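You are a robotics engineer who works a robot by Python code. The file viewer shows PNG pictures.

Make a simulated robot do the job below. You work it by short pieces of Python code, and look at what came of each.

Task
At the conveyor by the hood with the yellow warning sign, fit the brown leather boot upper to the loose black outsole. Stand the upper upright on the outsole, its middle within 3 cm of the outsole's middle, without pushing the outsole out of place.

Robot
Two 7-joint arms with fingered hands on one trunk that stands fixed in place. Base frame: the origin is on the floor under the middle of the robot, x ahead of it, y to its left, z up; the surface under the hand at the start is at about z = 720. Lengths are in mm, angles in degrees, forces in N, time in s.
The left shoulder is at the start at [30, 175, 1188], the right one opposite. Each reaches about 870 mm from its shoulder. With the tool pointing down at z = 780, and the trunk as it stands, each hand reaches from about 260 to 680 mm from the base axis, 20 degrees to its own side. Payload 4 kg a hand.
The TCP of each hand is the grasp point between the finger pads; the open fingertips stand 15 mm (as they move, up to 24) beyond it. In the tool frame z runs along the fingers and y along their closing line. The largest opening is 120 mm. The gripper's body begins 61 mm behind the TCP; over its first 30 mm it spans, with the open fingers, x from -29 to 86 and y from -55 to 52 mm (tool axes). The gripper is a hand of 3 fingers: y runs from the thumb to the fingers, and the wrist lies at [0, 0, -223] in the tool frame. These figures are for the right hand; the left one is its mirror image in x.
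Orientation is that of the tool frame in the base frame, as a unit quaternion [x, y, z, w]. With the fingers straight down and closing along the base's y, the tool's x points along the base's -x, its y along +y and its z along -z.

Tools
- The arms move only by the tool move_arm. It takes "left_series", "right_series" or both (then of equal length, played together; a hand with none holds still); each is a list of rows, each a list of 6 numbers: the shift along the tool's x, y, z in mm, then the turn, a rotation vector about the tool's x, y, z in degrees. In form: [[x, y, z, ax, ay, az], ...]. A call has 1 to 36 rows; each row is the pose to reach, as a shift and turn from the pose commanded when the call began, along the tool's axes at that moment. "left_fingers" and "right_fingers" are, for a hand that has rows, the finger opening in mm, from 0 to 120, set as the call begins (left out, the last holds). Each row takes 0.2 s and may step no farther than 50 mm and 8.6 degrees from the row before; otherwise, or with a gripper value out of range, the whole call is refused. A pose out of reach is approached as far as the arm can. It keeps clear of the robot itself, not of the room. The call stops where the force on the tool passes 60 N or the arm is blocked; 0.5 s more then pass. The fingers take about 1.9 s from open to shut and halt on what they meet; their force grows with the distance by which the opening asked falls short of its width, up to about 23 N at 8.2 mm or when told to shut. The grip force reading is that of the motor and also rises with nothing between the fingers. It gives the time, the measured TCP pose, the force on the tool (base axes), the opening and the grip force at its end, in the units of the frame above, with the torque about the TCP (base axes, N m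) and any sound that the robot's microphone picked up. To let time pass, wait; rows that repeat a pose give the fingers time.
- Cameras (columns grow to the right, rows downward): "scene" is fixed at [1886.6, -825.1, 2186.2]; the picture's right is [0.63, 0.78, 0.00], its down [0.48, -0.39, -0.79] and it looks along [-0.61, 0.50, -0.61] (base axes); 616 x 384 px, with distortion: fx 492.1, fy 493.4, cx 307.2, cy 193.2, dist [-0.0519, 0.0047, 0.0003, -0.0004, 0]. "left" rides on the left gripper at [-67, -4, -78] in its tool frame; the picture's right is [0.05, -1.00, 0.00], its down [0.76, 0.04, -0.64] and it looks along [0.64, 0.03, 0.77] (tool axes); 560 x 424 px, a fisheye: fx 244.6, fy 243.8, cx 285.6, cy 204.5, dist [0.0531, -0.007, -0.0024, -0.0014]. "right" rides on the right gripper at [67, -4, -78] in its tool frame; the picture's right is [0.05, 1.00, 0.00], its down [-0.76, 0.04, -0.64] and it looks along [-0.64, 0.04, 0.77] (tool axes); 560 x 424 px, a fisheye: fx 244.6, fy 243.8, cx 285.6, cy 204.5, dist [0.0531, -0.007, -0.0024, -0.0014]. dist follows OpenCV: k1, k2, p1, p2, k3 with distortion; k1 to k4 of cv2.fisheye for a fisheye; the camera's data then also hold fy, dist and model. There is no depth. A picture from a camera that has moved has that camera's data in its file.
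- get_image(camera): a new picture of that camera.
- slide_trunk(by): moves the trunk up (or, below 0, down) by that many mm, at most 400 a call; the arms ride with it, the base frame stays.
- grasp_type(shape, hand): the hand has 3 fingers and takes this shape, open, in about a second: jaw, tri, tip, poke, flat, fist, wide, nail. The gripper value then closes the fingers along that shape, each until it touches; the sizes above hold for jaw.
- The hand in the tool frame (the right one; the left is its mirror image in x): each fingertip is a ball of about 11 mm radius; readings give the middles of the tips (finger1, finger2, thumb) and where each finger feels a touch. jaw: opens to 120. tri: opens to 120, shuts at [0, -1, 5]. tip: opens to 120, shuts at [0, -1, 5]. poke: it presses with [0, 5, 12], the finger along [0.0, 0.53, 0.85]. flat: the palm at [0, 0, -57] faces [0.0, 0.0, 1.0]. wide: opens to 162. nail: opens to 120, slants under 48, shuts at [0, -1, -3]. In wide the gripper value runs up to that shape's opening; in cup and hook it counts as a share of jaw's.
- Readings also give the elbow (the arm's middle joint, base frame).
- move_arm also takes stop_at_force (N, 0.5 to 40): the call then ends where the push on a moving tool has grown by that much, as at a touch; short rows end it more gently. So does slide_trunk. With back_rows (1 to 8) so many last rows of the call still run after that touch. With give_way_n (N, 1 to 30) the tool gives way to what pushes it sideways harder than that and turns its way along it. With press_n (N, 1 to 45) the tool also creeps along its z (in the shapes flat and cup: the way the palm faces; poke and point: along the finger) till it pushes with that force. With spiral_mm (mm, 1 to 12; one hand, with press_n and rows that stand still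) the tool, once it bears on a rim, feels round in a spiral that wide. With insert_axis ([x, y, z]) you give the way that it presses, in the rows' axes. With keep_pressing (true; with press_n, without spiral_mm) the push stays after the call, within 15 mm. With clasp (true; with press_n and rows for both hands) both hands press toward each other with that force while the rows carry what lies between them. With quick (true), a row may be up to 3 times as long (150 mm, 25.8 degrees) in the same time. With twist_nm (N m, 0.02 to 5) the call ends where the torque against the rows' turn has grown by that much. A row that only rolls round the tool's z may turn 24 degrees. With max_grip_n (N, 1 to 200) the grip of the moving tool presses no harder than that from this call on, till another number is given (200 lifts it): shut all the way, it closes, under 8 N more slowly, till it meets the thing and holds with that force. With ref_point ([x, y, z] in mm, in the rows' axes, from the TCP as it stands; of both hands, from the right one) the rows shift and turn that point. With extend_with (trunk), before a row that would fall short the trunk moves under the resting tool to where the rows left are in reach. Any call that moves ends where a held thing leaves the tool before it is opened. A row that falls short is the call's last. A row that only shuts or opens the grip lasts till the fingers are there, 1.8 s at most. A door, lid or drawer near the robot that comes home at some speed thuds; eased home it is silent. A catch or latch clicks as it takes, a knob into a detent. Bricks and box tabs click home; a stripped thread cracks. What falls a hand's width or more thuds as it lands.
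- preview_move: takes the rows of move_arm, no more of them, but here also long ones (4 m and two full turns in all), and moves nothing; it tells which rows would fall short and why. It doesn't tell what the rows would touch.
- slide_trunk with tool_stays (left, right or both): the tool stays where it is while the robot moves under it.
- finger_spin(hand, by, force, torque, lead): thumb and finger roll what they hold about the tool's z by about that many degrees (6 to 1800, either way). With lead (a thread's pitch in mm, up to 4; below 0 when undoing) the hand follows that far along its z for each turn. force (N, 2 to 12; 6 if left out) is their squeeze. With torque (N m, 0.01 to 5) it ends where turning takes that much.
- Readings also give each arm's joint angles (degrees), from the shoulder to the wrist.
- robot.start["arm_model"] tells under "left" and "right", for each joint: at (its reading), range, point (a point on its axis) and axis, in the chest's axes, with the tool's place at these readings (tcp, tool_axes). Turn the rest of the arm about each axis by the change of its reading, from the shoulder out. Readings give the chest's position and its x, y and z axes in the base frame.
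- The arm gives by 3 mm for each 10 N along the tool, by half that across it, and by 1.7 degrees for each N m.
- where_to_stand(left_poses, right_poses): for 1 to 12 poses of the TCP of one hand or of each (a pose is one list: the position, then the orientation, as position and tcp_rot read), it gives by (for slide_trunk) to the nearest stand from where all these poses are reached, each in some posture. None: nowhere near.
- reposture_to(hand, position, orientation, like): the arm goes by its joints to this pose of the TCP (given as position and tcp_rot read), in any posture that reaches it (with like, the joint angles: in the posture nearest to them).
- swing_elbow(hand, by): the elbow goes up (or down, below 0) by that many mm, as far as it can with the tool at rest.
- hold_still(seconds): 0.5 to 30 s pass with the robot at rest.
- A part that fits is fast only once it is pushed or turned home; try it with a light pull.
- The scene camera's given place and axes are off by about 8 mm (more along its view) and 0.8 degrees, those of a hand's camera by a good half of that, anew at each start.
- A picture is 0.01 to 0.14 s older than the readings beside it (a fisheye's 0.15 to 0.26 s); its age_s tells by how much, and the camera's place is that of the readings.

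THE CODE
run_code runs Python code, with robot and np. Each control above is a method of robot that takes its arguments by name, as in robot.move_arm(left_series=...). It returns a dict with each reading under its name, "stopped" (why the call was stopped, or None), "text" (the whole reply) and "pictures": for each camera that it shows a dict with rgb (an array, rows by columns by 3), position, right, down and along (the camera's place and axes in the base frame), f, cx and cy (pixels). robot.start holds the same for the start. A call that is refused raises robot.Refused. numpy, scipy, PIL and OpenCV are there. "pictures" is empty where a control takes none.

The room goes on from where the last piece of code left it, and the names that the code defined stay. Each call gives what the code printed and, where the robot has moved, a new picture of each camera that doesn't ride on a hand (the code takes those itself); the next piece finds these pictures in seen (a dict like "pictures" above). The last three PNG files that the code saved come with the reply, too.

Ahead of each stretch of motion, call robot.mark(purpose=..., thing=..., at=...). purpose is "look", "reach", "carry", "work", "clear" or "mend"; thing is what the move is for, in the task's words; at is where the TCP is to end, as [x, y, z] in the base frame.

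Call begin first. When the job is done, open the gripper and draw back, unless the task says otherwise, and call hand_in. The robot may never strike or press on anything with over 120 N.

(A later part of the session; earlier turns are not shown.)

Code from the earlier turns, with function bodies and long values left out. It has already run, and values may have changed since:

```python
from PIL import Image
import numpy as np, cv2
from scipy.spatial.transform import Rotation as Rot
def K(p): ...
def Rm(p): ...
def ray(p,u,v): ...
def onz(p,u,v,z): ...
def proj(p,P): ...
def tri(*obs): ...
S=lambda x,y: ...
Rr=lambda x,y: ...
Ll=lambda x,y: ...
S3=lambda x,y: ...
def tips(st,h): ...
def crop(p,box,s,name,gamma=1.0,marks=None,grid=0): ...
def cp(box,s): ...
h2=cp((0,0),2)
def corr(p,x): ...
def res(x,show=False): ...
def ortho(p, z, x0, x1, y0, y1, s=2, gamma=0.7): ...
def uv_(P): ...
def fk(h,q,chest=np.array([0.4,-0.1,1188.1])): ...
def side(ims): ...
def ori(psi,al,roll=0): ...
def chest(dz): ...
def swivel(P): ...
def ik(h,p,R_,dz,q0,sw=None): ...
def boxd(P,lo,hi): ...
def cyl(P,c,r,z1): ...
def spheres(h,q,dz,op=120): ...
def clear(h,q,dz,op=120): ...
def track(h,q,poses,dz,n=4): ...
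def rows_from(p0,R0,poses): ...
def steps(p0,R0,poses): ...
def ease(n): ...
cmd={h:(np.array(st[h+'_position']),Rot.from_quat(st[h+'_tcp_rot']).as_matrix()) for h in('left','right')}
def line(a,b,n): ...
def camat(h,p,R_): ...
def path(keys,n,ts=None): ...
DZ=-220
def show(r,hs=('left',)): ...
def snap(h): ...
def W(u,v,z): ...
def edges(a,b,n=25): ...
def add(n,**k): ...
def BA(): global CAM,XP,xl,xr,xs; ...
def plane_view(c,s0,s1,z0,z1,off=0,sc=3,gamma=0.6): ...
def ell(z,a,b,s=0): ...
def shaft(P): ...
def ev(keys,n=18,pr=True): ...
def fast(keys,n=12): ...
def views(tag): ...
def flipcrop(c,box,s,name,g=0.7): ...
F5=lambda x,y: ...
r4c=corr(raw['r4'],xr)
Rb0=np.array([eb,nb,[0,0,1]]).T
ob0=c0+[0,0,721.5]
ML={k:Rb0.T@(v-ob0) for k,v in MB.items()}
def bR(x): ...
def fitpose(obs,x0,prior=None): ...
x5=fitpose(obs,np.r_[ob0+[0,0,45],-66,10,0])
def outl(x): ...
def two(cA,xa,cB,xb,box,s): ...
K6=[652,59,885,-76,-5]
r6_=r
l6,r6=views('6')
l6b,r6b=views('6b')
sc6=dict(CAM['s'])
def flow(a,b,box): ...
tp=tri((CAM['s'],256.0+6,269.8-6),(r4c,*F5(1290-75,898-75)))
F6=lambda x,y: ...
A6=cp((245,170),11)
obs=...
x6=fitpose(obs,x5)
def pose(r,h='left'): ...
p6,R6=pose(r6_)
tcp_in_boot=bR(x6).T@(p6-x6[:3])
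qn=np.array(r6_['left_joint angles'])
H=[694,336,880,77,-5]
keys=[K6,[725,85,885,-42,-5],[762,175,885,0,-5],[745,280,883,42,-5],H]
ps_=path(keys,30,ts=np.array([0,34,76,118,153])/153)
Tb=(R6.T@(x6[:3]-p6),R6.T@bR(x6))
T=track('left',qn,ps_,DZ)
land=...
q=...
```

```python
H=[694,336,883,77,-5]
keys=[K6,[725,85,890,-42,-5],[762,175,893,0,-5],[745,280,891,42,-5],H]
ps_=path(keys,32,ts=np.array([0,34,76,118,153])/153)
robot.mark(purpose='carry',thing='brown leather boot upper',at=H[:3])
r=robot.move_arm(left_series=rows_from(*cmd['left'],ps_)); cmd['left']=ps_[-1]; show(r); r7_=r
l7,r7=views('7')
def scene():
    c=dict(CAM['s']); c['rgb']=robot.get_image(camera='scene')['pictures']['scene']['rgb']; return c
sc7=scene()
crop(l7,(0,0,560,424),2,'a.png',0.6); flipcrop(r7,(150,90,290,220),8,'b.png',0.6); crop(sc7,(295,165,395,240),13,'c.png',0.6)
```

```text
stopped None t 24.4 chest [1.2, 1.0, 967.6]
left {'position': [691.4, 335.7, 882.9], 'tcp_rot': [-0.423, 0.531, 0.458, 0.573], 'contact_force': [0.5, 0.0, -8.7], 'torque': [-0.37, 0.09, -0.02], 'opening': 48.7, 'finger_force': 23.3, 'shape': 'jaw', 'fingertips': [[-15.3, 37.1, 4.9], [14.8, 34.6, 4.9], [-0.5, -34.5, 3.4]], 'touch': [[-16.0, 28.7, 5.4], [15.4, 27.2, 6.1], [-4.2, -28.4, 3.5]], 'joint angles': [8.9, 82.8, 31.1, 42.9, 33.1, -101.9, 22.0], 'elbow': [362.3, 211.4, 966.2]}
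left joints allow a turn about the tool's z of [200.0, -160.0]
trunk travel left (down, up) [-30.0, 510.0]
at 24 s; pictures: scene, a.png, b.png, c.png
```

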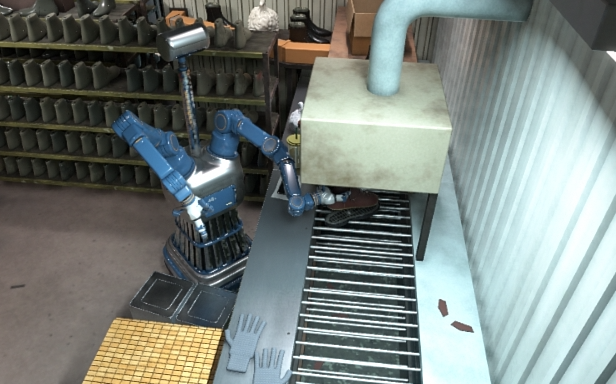

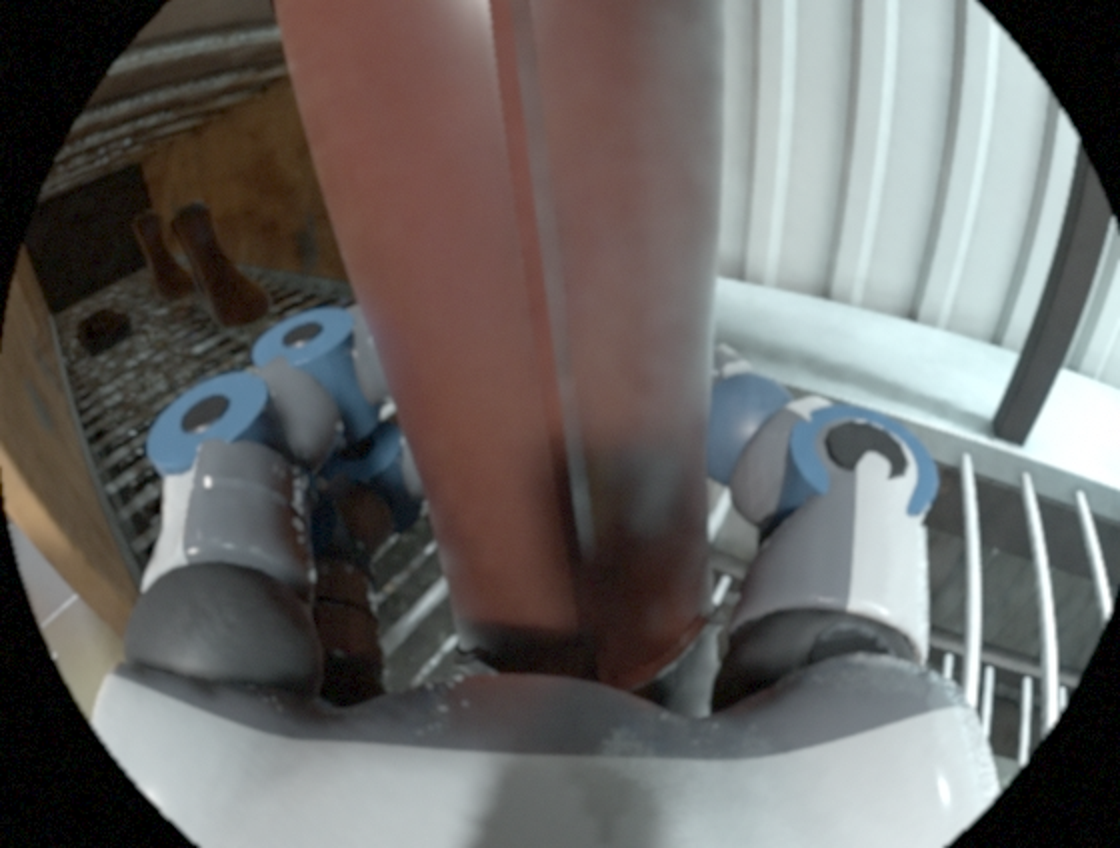

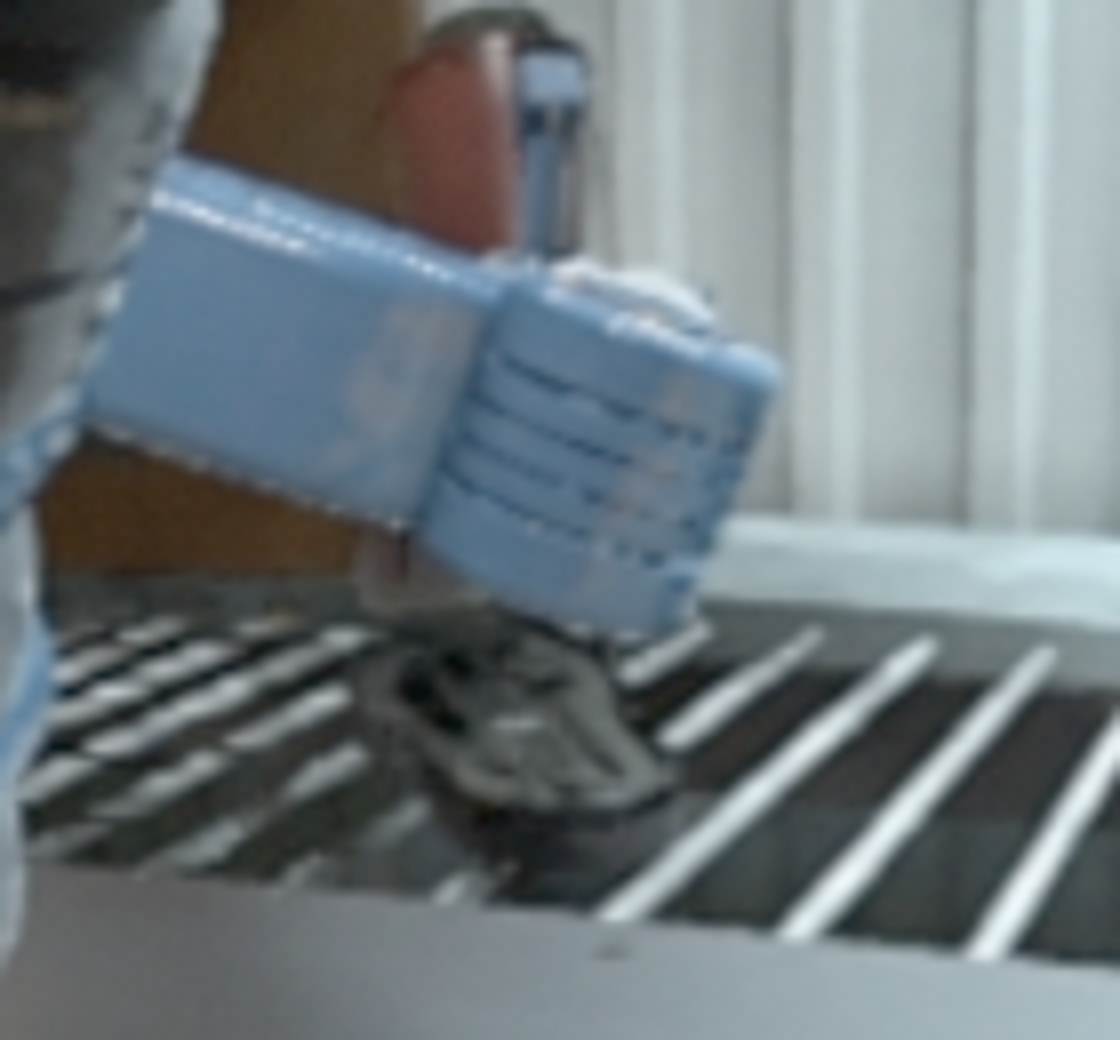

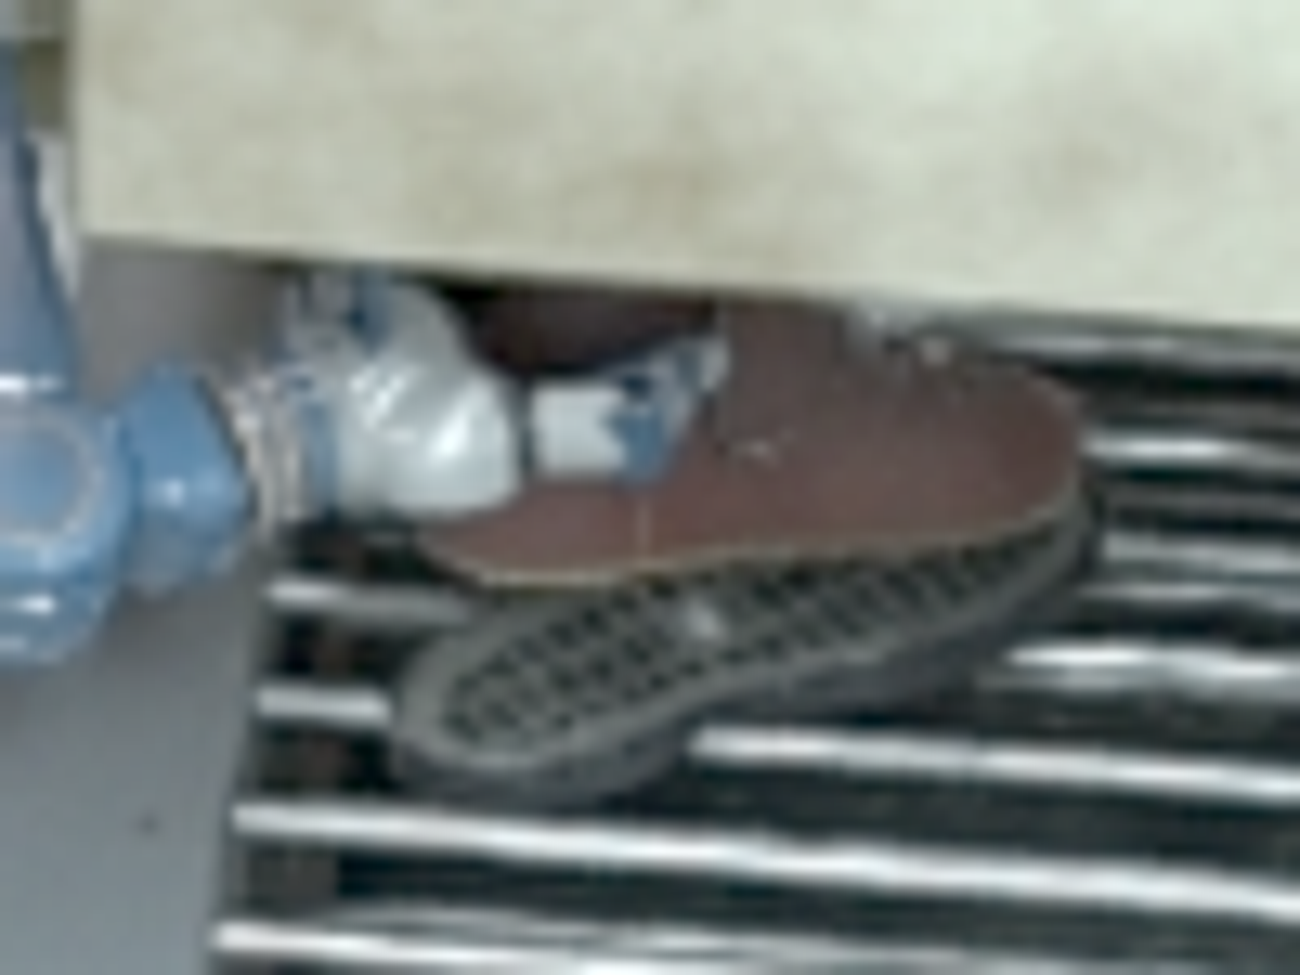

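```python
p7,R7=pose(r7_)
x7p=np.r_[p7+R7@Tb[0],Rot.from_matrix(R7@Tb[1]).as_euler('ZYX',degrees=True)]; print(x7p.round(1).tolist())
def feats(x): return np.array([x[:3]+bR(x)@ML[k] for k in ('zipbot','junc','seambot','heelseam')])
def bell(x,z,a,b,s):
    t=np.linspace(0,2*np.pi,24); return x[:3]+np.c_[a*np.cos(t)+s,b*np.sin(t),np.full(24,z)]@bR(x).T
A7=cp((295,165),13)
obs=[('heelseam',sc7,A7(643,572)),('zipbot',sc7,A7(722,447)),('junc',sc7,A7(760,450))]
def withp(x,dp,dy):
    tcp=x[:3]+bR(x)@tcp_in_boot; y=x.copy(); y[4]+=dp; y[3]+=dy; y[:3]=tcp-bR(y)@tcp_in_boot; return y
x7=withp(x7p,2.5,0); print(x7.round(1).tolist(),outl(x7)[10].round())
crop(sc7,(295,165,395,240),13,'c.png',0.6,proj(sc7,np.vstack([outl(x7),feats(x7)])))
crop(r7,(270,203,410,333),8,'t.png',0.6,proj(r7,np.vstack([outl(x7),bell(x7,170,57,35,-3)]))); Image.open('t.png').rotate(180).save('b.png')
def seam(x): return x[:3]+np.array([[-60,0,168],[-56,0,145],[-52,0,120],[-49,0,90],[-52,0,70],[-57,0,55]])@bR(x).T
def ov(c,x,nm): crop(c,(100,0,420,380),2,nm,0.6,proj(c,np.vstack([seam(x),bell(x,140,55,32,0),bell(x,88,55,30,6),bell(x,55,55,30,-2)]))); return Image.open(nm).copy()
side([ov(l6b,x6,'t.png'),ov(l7,x7,'t.png')]).save('a.png')
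Image.open('b.png').copy().save('b.png'); Image.open('c.png').copy().save('c.png')
```

```text
[688.8, 319.8, 794.1, 81.5, 12.0, -0.6]
[688.3, 315.9, 794.9, 81.5, 14.5, -0.6] [718. 519. 746.]
at 24 s; pictures: a.png, b.png, c.png
```

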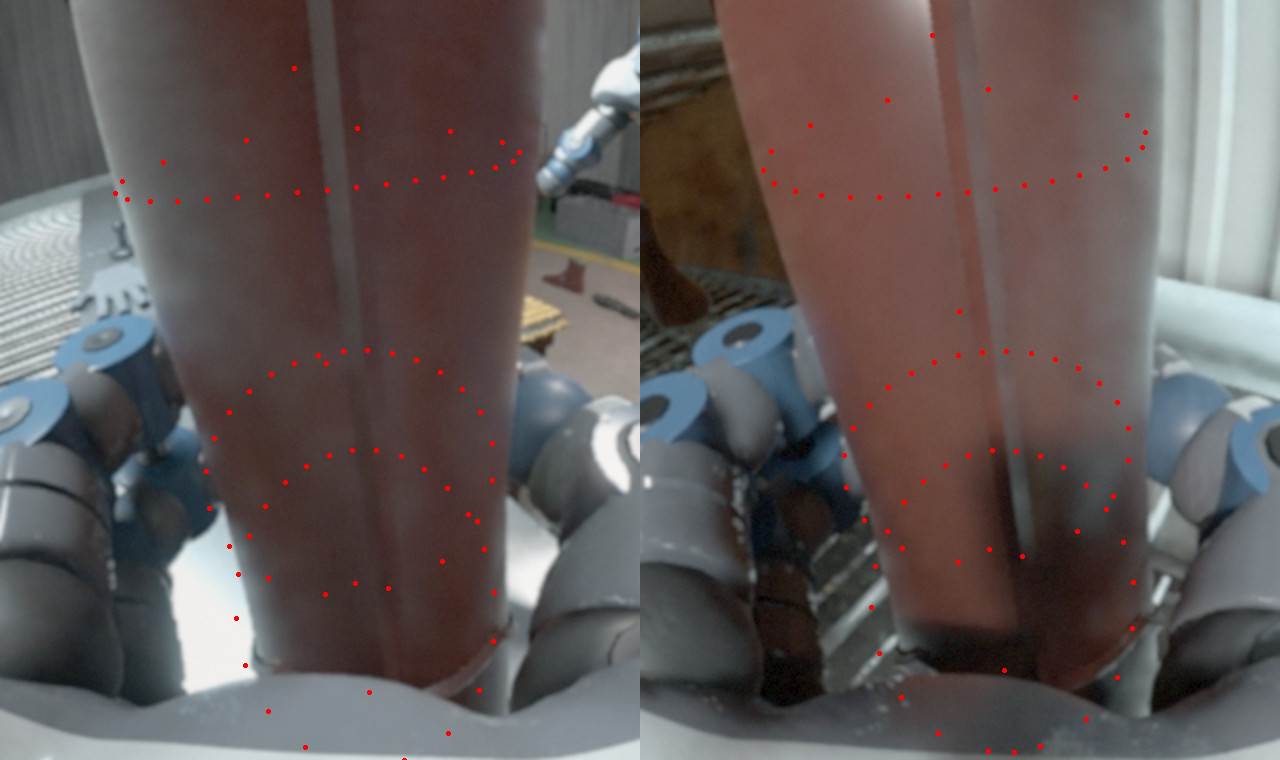

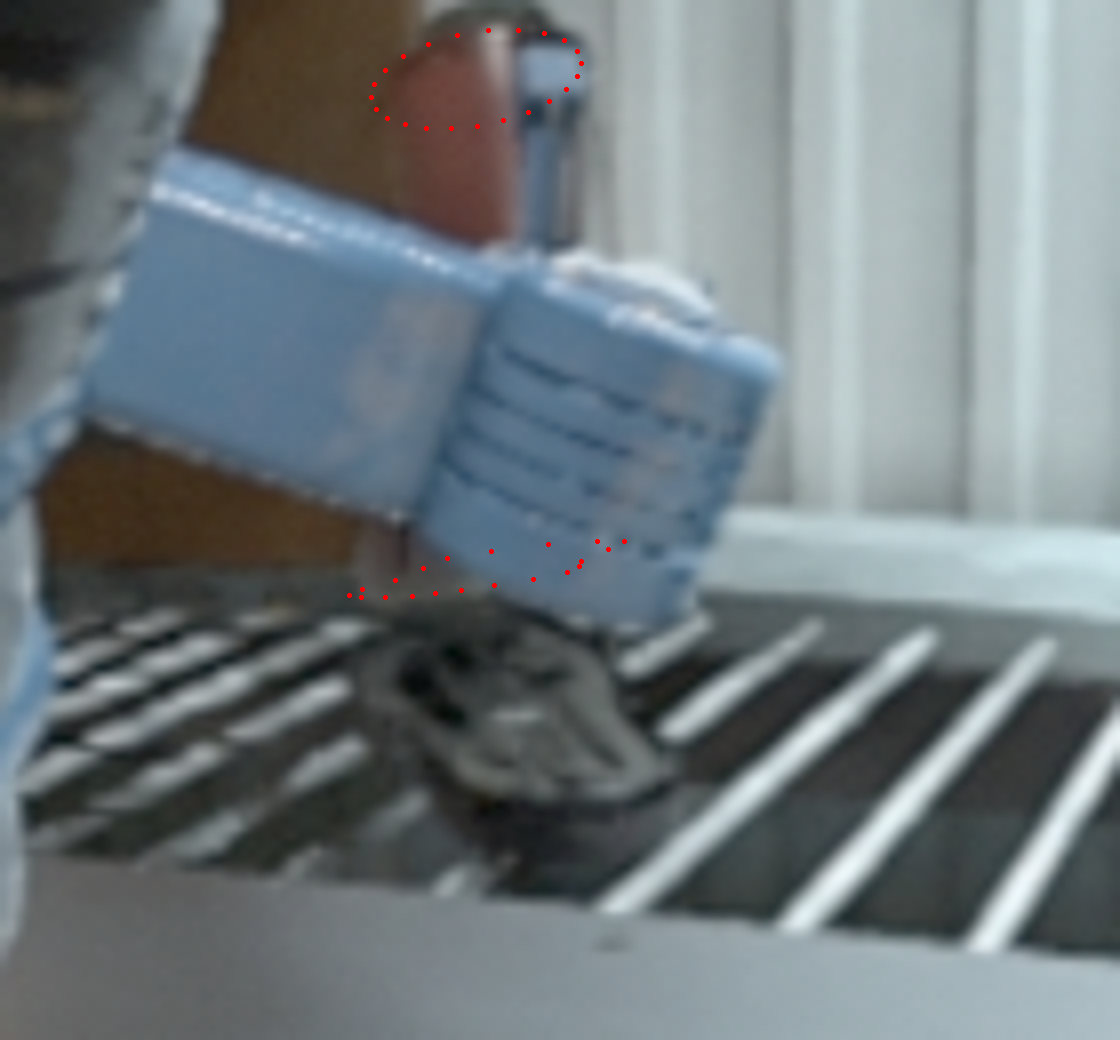

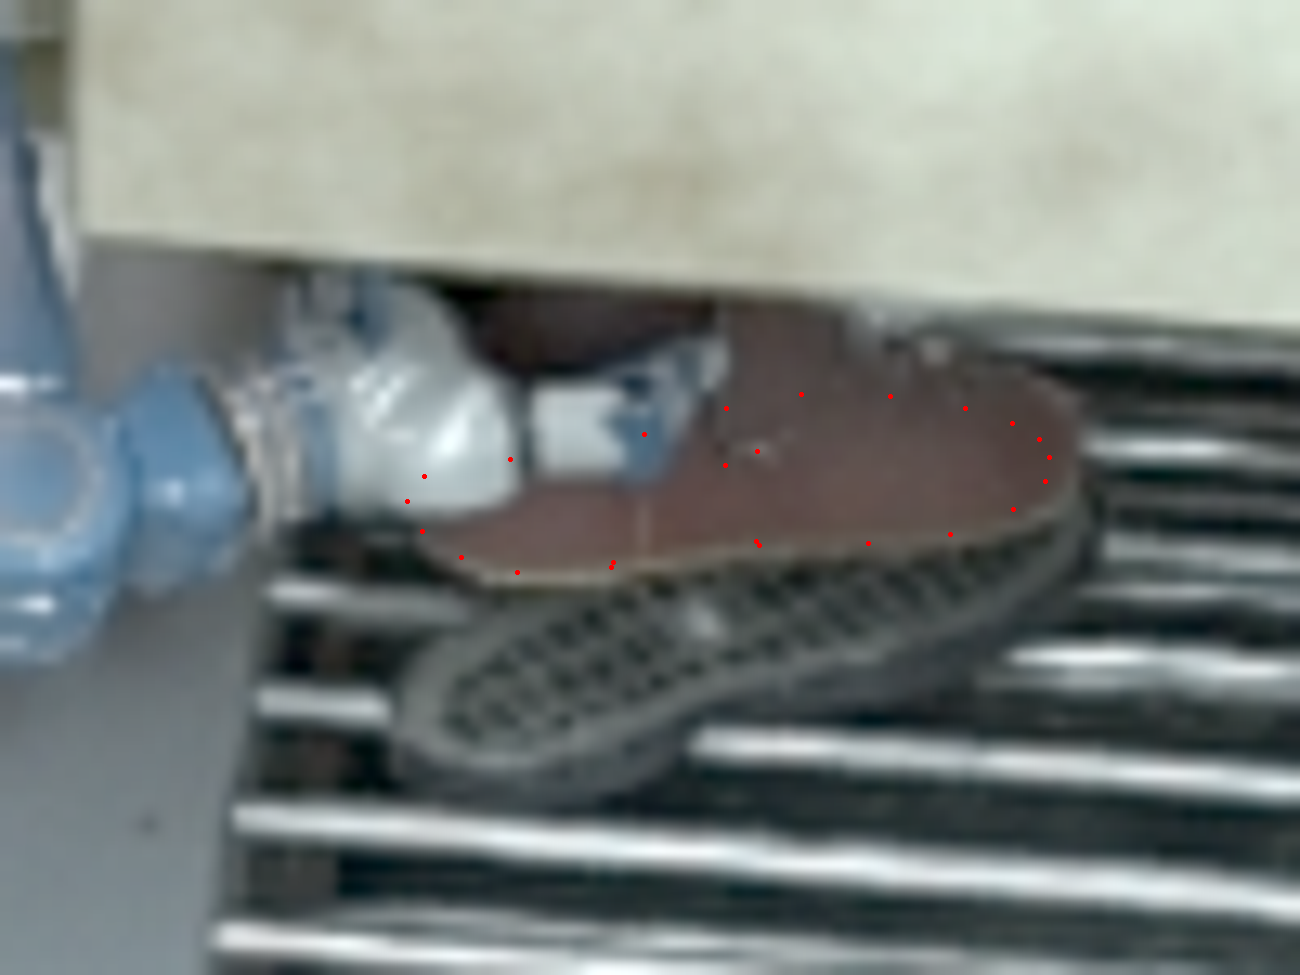

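```python
hd=np.radians(81.7); e_=np.array([np.cos(hd),np.sin(hd),0])
fin=np.array([698,313.5,820.])
def arc(th):
    t=np.radians(th); return fin+e_*(199.7*(1-np.cos(t))+90.2*np.sin(t))+np.array([0,0,199.7*np.sin(t)+90.2*(np.cos(t)-1)])
ths=[13.5,12.2,10.7,9.2,7.7,6.2,4.8,3.6,2.6,1.8,1.2,0.7,0.3,0,-0.3]
p0=cmd['left'][0]
pp=[(p0+(arc(13.5)-p0)*s+[0,0,2*np.sin(np.pi*s)],ori(77,-5)) for s in (0.25,0.5,0.76)]+[(arc(t),ori(77,-5*max(t,0)/13.5)) for t in ths]
T=track('left',np.array(r7_['left_joint angles']),pp,DZ)
print([p.round().tolist() for p,_ in pp]); print(T[-1],clear('left',T[-1][0],DZ))
rows=rows_from(*cmd['left'],pp); pv=robot.preview_move(left_series=rows)['text']; print(pv)
if pv.startswith('every'):
    robot.mark(purpose='carry',thing='brown leather boot upper',at=fin.tolist())
    r=robot.move_arm(left_series=rows,stop_at_force=9); show(r); r8_=r; print(r['text'][:400])
    l8,r8=views('8'); sc8=scene()
    crop(l8,(0,0,560,424),2,'a.png',0.6); flipcrop(r8,(150,90,290,220),8,'b.png',0.6); crop(sc8,(295,165,395,240),13,'c.png',0.6)
```

```text
[[696.0, 337.0, 880.0], [698.0, 338.0, 876.0], [700.0, 339.0, 870.0], [702.0, 340.0, 864.0], [701.0, 337.0, 860.0], [701.0, 334.0, 856.0], [700.0, 330.0, 851.0], [700.0, 327.0, 846.0], [700.0, 324.0, 841.0], [699.0, 322.0, 836.0], [699.0, 319.0, 832.0], [699.0, 318.0, 829.0], [698.0, 316.0, 826.0], [698.0, 315.0, 824.0], [698.0, 315.0, 822.0], [698.0, 314.0, 821.0], [698.0, 314.0, 820.0], [698.0, 313.0, 819.0]]
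(array([  4.48877578,  95.16605024,  32.48254532,  24.81711252,
        34.34898181, -95.08940165,  20.82526748]), np.float64(1.2602296097201791e-05)) {'hood': 164, 'tun': 165, 'cup': 162, 'table': 32, 'shaft': -55}
every row is in reach
left fingertips at the last pose, as now bent (base frame): [[662.0, 327.0, 835.0], [664.0, 325.0, 805.0], [731.0, 309.0, 820.0]]
stopped None t 28.4 chest [0.0, 0.5, 967.9]
left {'position': [695.3, 313.7, 821.0], 'tcp_rot': [-0.442, 0.551, 0.443, 0.552], 'contact_force': [-2.0, 1.0, -1.0], 'torque': [0.3, -0.11, 0.27], 'opening': 48.8, 'finger_force': 23.1, 'shape': 'jaw', 'fingertips': [[-18.1, 36.8, 3.1], [13.7, 33.8, 4.6], [-0.5, -34.5, 3.4]], 'touch': [[-19.8, 28.0, 4.3], [14.1, 26.1, 6.3], [0.8, -27.2, 0.1]], 'joint angles': [5.1, 93.7, 32.3, 27.7, 34.7, -96.8, 21.5], 'elbow': [360.6, 167.0, 914.3]}
left joints allow a turn about the tool's z of [200.0, -160.0]
trunk travel left (down, up) [-30.0, 510.0]
clock: 28.4
left_position: [695.3, 313.7, 821.0]
left_tcp_rot: [-0.442, 0.551, 0.443, 0.552]
left_contact_force: [-2.0, 1.0, -1.0]
left_torque: [0.3, -0.11, 0.27]
left_opening: 48.8
left_finger_force: 23.1
left_shape: jaw
left_fingertips: [[-18.1, 36.8, 3.1], [13.7, 33.8, 4.6], [-0.5, -34.5, 3.4]]
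left_touch: [[-19.8, 28.0, 4.3], [14.1, 26.1, 6.3], [0.8, -27.2, 0.1]]
left_joint angles: [5.1, 93.7,
at 28 s; pictures: scene, a.png, b.png, c.png
```

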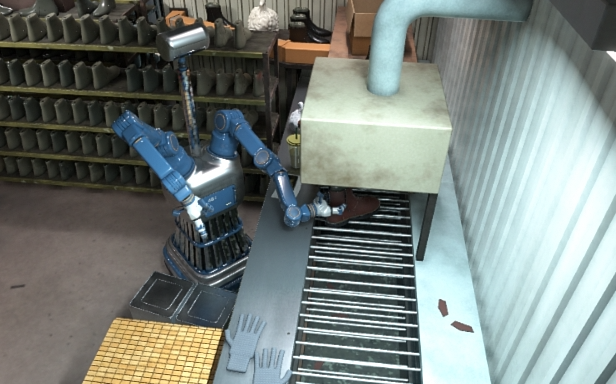

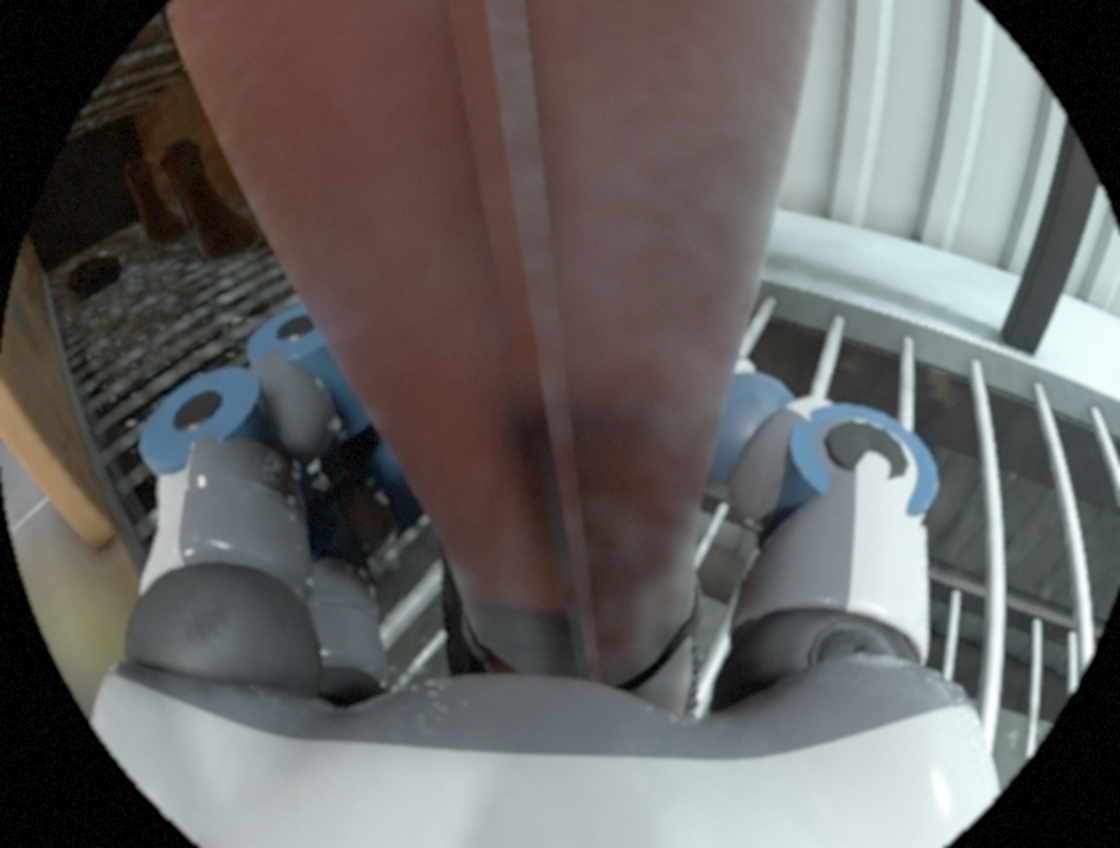

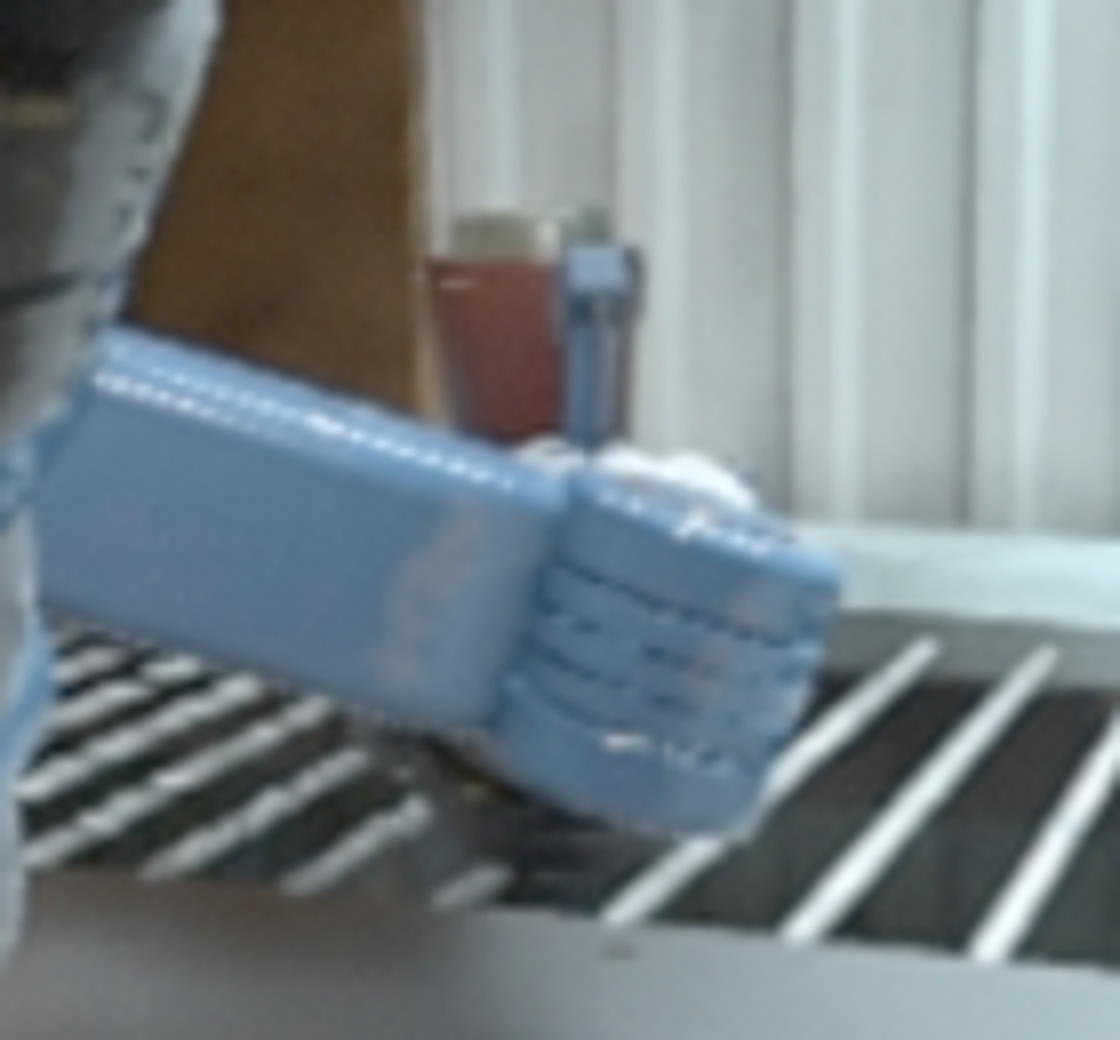

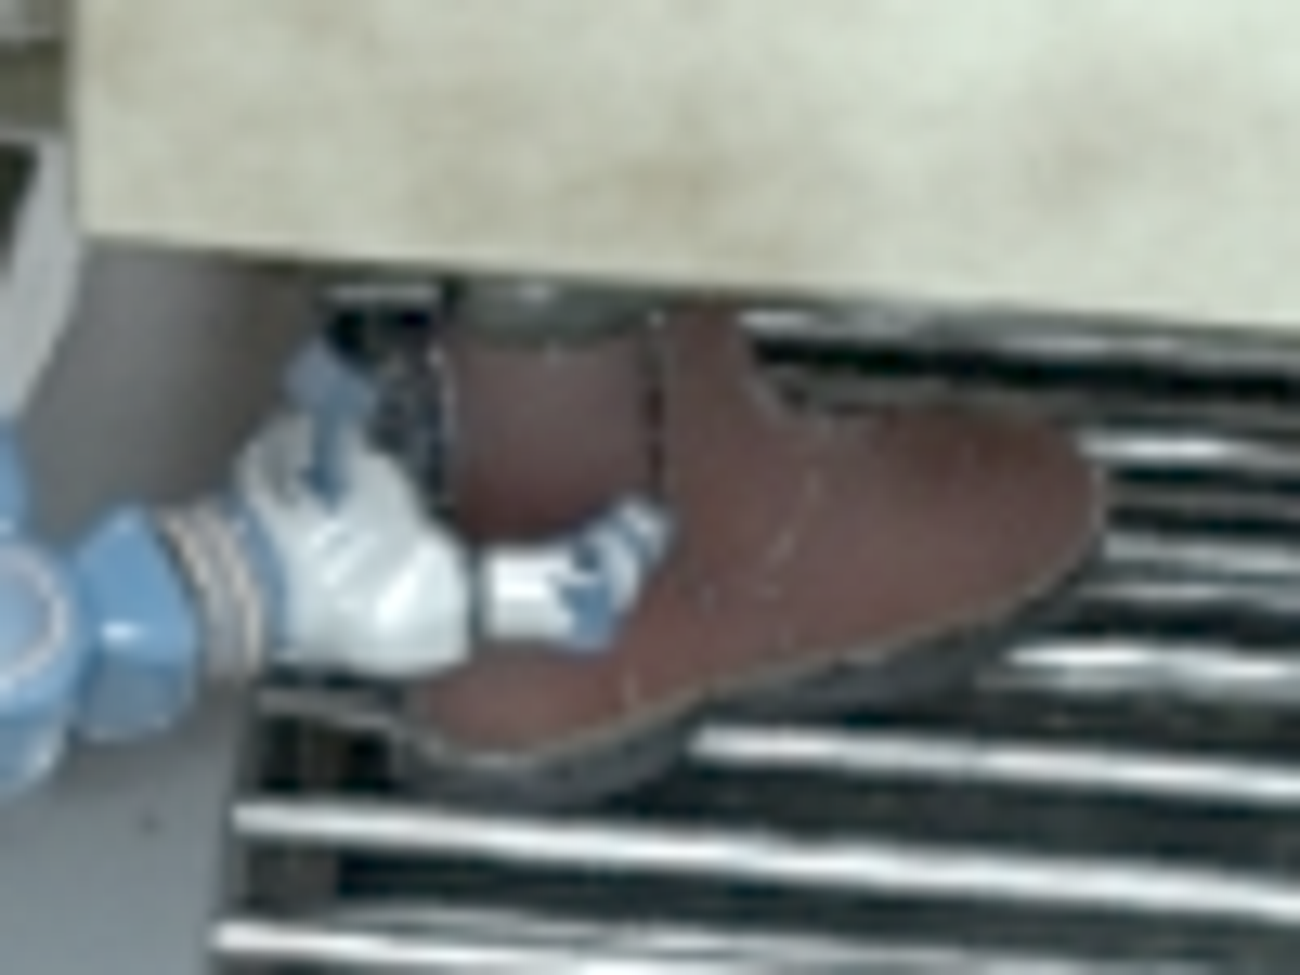

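```python
cmd['left']=pp[-1]
K8=[*pp[-1][0],77,0]
keys=[K8,[679,232,826,73,2],[612,150,865,42,10]]
pb=path(keys,14,ts=[0,0.42,1])
T=track('left',np.array(r8_['left_joint angles']),pb,DZ)
qr=np.array(r8_['right_joint angles']); b=spheres('right',qr,DZ)
def bootd(P):
    Q=P[:,:2]-[697,316]; s=np.clip(Q@e_[:2],-26,180); return np.linalg.norm(Q-s[:,None]*e_[:2],axis=1)-34
for (q,e),(p,_) in zip(T,pb):
    a=spheres('left',q,DZ,110); dd=(np.linalg.norm(a[:,None,:3]-b[None,:,:3],axis=2)-a[:,None,3]-b[None,:,3]).min(); c=clear('left',q,DZ,110)
    print(p.round(),q.round(),round(e,1),c['hood'],c['tun'],c['cup'],c['table'],int(dd),int((bootd(a[-9:,:3])-a[-9:,3]).min()))
rows=rows_from(*cmd['left'],pb); pv=robot.preview_move(left_series=rows)['text']; print(pv)
if pv.startswith('every'):
    robot.mark(purpose='clear',thing='brown leather boot upper',at=keys[-1][:3])
    r=robot.move_arm(left_series=[[0,0,0,0,0,0]],left_fingers=110); show(r)
    if r['left_opening']>92 and r['left_finger_force']<2 and not r['stopped']:
        r=robot.move_arm(left_series=rows); cmd['left']=pb[-1]; show(r)
    l9,r9=views('9'); sc9=scene()
    crop(l9,(0,0,560,424),2,'a.png',0.6); flipcrop(r9,(150,90,290,220),8,'b.png',0.6); crop(sc9,(295,165,395,240),13,'c.png',0.6)
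```

```text
[697. 304. 819.] [  4.  95.  32.  25.  35. -96.  21.] 0.0 163 174 165 33 230 12
[696. 293. 819.] [  3.  95.  33.  26.  35. -97.  21.] 0.0 163 181 167 34 230 15
[693. 279. 820.] [  3.  94.  33.  29.  35. -99.  22.] 0.0 162 187 167 36 225 17
[690. 265. 822.] [   3.   93.   33.   34.   36. -102.   23.] 0.0 160 185 166 38 215 20
[685. 249. 824.] [   3.   91.   34.   39.   36. -104.   25.] 0.0 157 181 165 42 202 26
[680. 234. 826.] [   3.   90.   35.   44.   36. -106.   26.] 0.0 154 177 163 47 188 35
[673. 219. 829.] [   3.   87.   35.   51.   37. -109.   28.] 0.0 151 170 160 52 173 46
[665. 205. 833.] [   5.   84.   36.   59.   37. -110.   30.] 0.0 147 158 154 60 153 57
[656. 192. 838.] [   6.   81.   37.   69.   37. -111.   32.] 0.0 138 145 147 70 135 67
[646. 180. 844.] [   8.   78.   39.   78.   37. -112.   33.] 0.0 123 132 141 81 121 77
[636. 170. 850.] [   9.   75.   40.   86.   36. -111.   34.] 0.0 110 121 136 90 114 85
[626. 161. 856.] [  11.   72.   41.   93.   36. -110.   35.] 0.0 100 111 132 97 114 92
[618. 155. 861.] [  12.   69.   42.   98.   36. -109.   35.] 0.0 93 104 129 102 119 97
[612. 150. 865.] [  13.   68.   42.  102.   35. -108.   35.] 0.0 88 100 127 106 124 101
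every row is in reach
left fingertips at the last pose, as now bent (base frame): [[592.0, 181.0, 883.0], [590.0, 177.0, 852.0], [636.0, 127.0, 866.0]]
stopped None t 30.9 chest [0.0, 0.4, 967.8]
left {'position': [694.4, 313.6, 820.7], 'tcp_rot': [-0.442, 0.552, 0.443, 0.551], 'contact_force': [0.9, -0.1, 0.1], 'mean force': [-0.52, -0.08, -1.88], 'torque': [-0.01, -0.02, -0.02], 'opening': 111.3, 'finger_force': 0.1, 'shape': 'jaw', 'fingertips': [[-15.3, 66.4, 4.7], [14.7, 65.0, 5.2], [0.1, -67.3, 3.8]], 'joint angles': [5.7, 92.8, 32.4, 29.9, 34.8, -97.5, 21.9], 'elbow': [363.3, 173.0, 920.9]}
left joints allow a turn about the tool's z of [200.0, -160.0]
trunk travel left (down, up) [-29.0, 511.0]
stopped None t 34.2 chest [0.1, 0.3, 968.0]
left {'position': [612.0, 148.6, 867.6], 'tcp_rot': [-0.277, 0.716, 0.23, 0.598], 'contact_force': [0.7, -0.6, 1.3], 'torque': [0.01, 0.0, 0.0], 'opening': 111.5, 'finger_force': 0.0, 'shape': 'jaw', 'fingertips': [[-16.2, 65.7, 5.1], [14.7, 65.0, 5.2], [0.1, -67.3, 3.8]], 'joint angles': [3.8, 61.0, 29.4, 102.5, 46.2, -100.5, 43.9], 'elbow': [336.5, 225.3, 1089.1]}
left joints allow a turn about the tool's z of [230.0, -150.0]
trunk travel left (down, up) [-29.0, 511.0]
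at 34 s; pictures: scene, a.png, b.png, c.png
```

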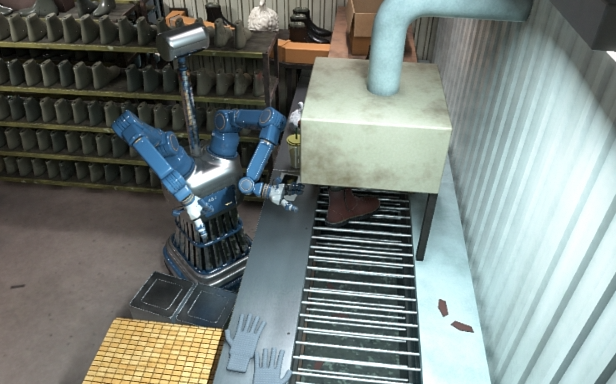

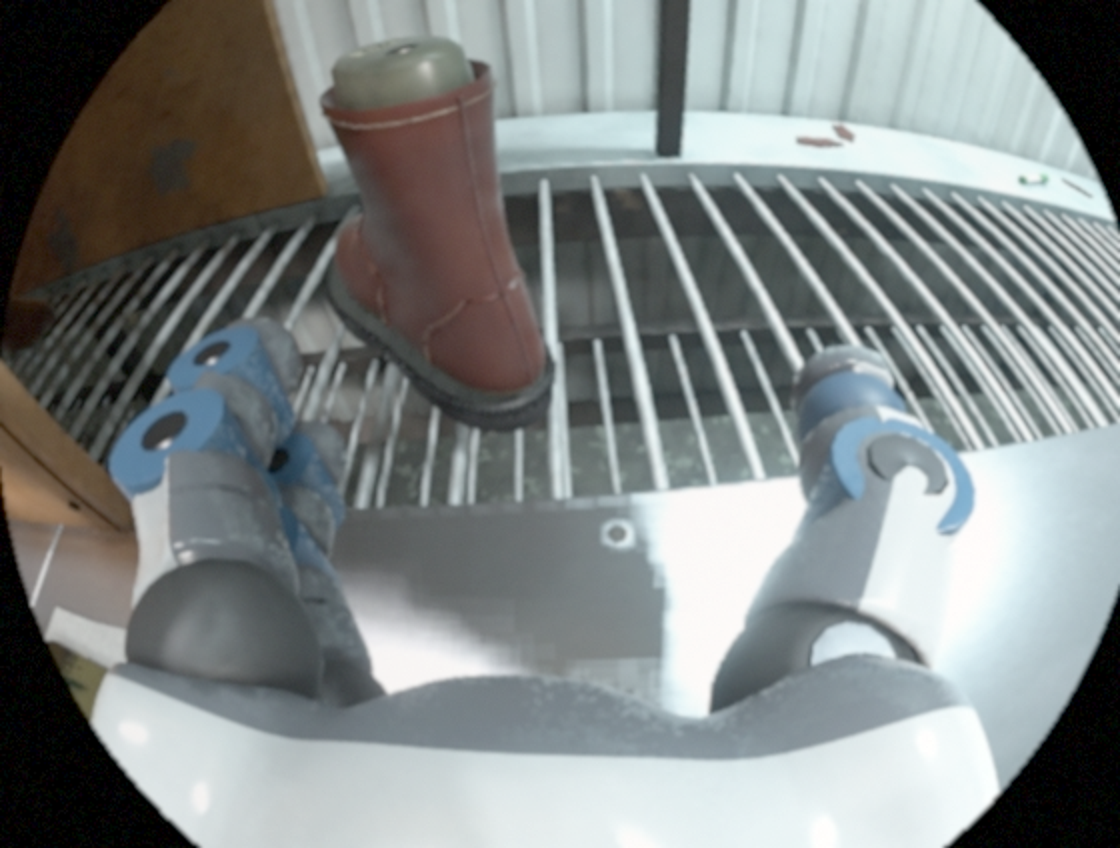

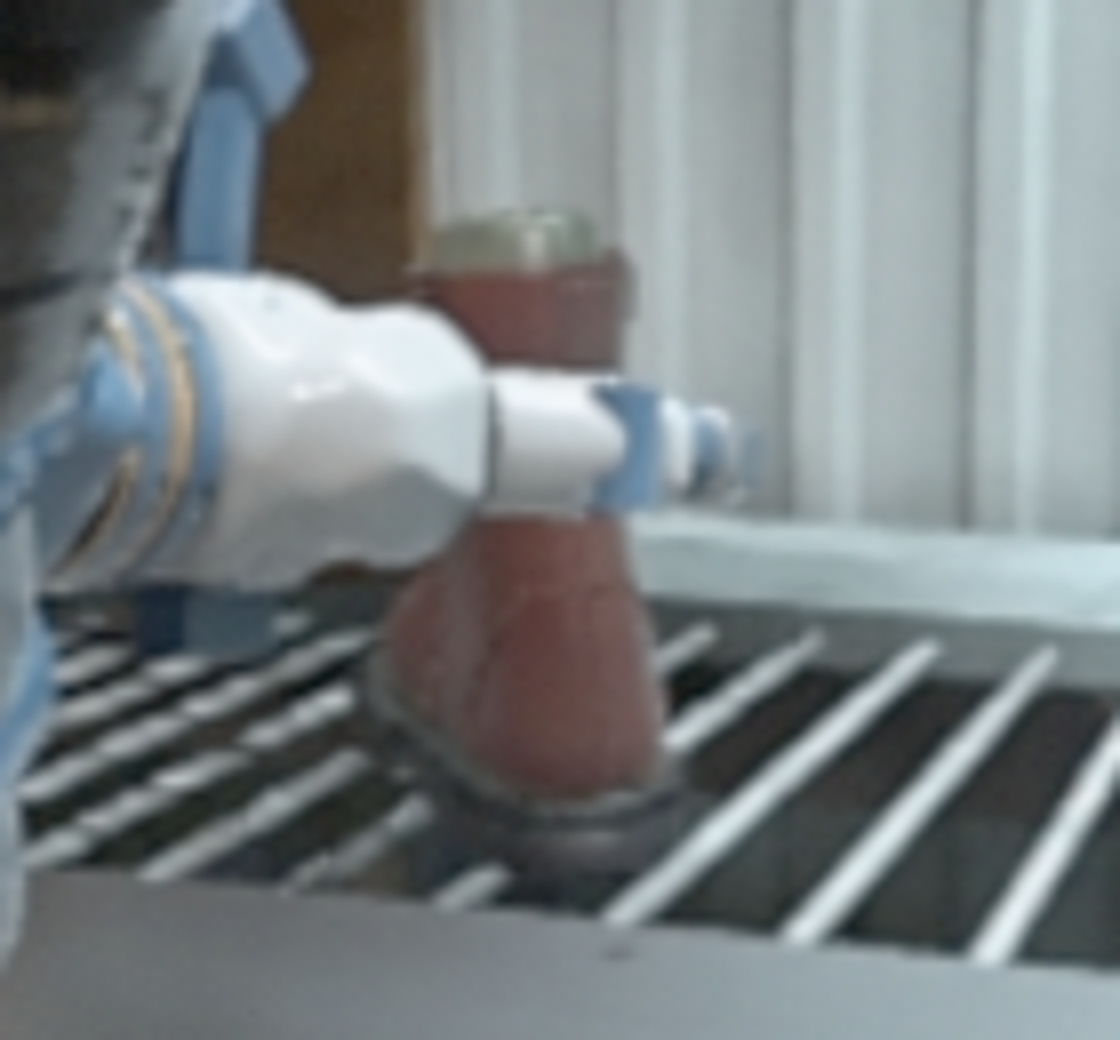

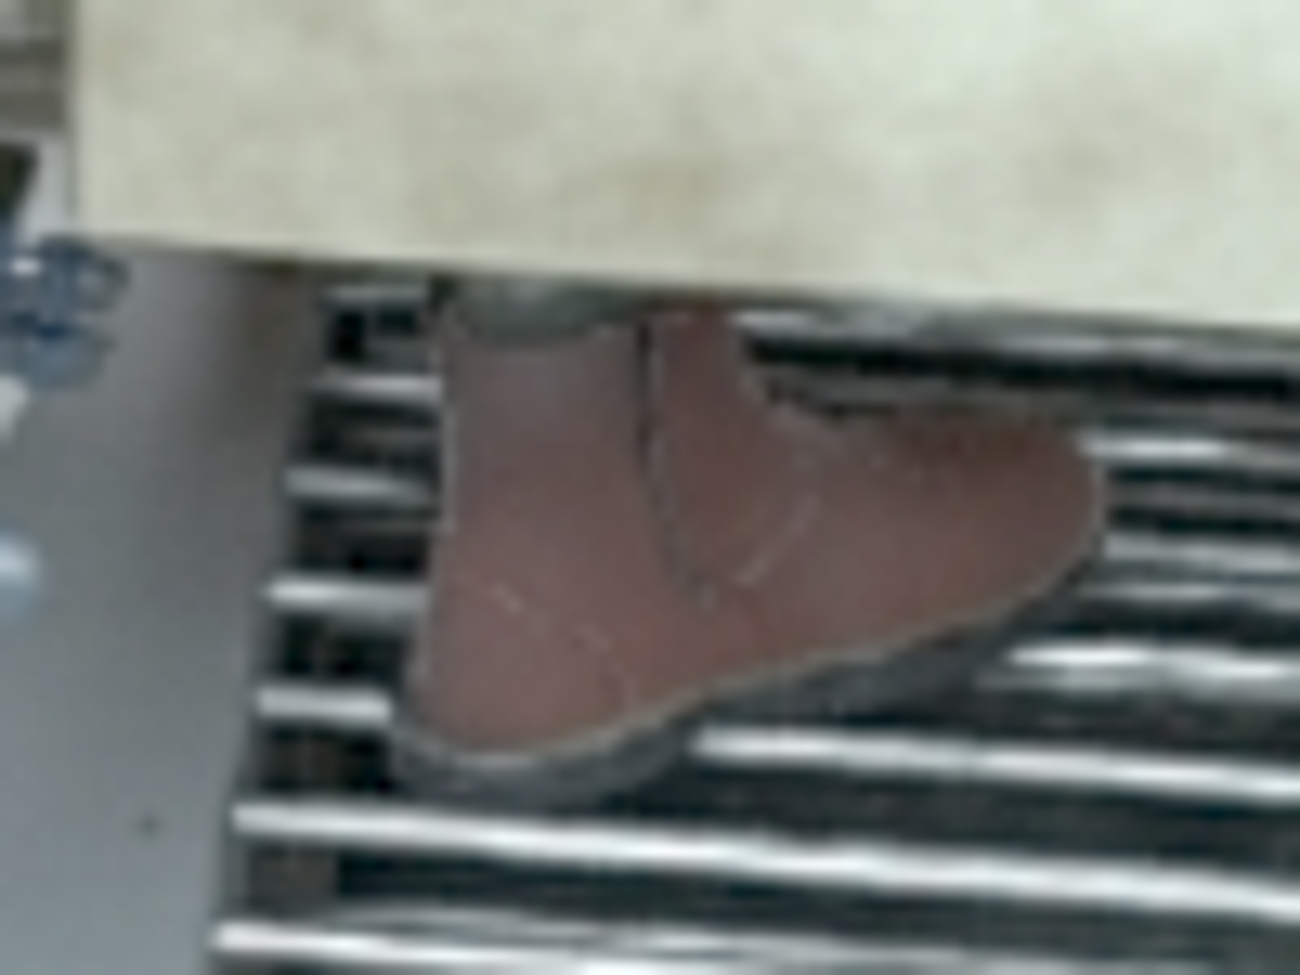

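```python
obs=[('hole',l9,h2(403,48)),('ziptop',sc9,A7(648,322)),('zipbot',sc9,A7(706,602)),('heelseam',sc9,A7(636,718)),('junc',sc9,A7(745,583))]
x9=fitpose(obs,np.array([697,316,731,82,0,0.]),prior=np.array([30,30,3,10,10,10.])); print(x9.round(1).tolist())
mid=x9[:3]+bR(x9)@[75.5,0,0]; print('boot middle',mid.round(1),'offset',np.hypot(*(mid[:2]-[707.5,392.5])).round(1))
print('outsole heel shift px',flow(CAM['s'],sc9,(318,221,354,233)))
crop(l9,(140,0,310,230),4,'a.png',0.6,proj(l9,outl(x9)))
crop(CAM['s'],(220,100,420,384),3,'t.png',0.7); a=Image.open('t.png').copy(); crop(sc9,(220,100,420,384),3,'t.png',0.7); side([a,Image.open('t.png')]).save('b.png')
import os; os.remove('t.png')
```

```text
res [-0.   0.1  0.1  0.3  0.7 -0.1 -0.7  0.4 -0.  -0.5  0.1 -0.1  0.4  0.3
  0.1 -0.4]
[700.3, 314.3, 732.2, 85.0, 0.9, -3.8]
boot middle [707.  389.5 731. ] offset 3.1
outsole heel shift px [ 0.3  -0.01]
at 34 s; pictures: a.png, b.png
```

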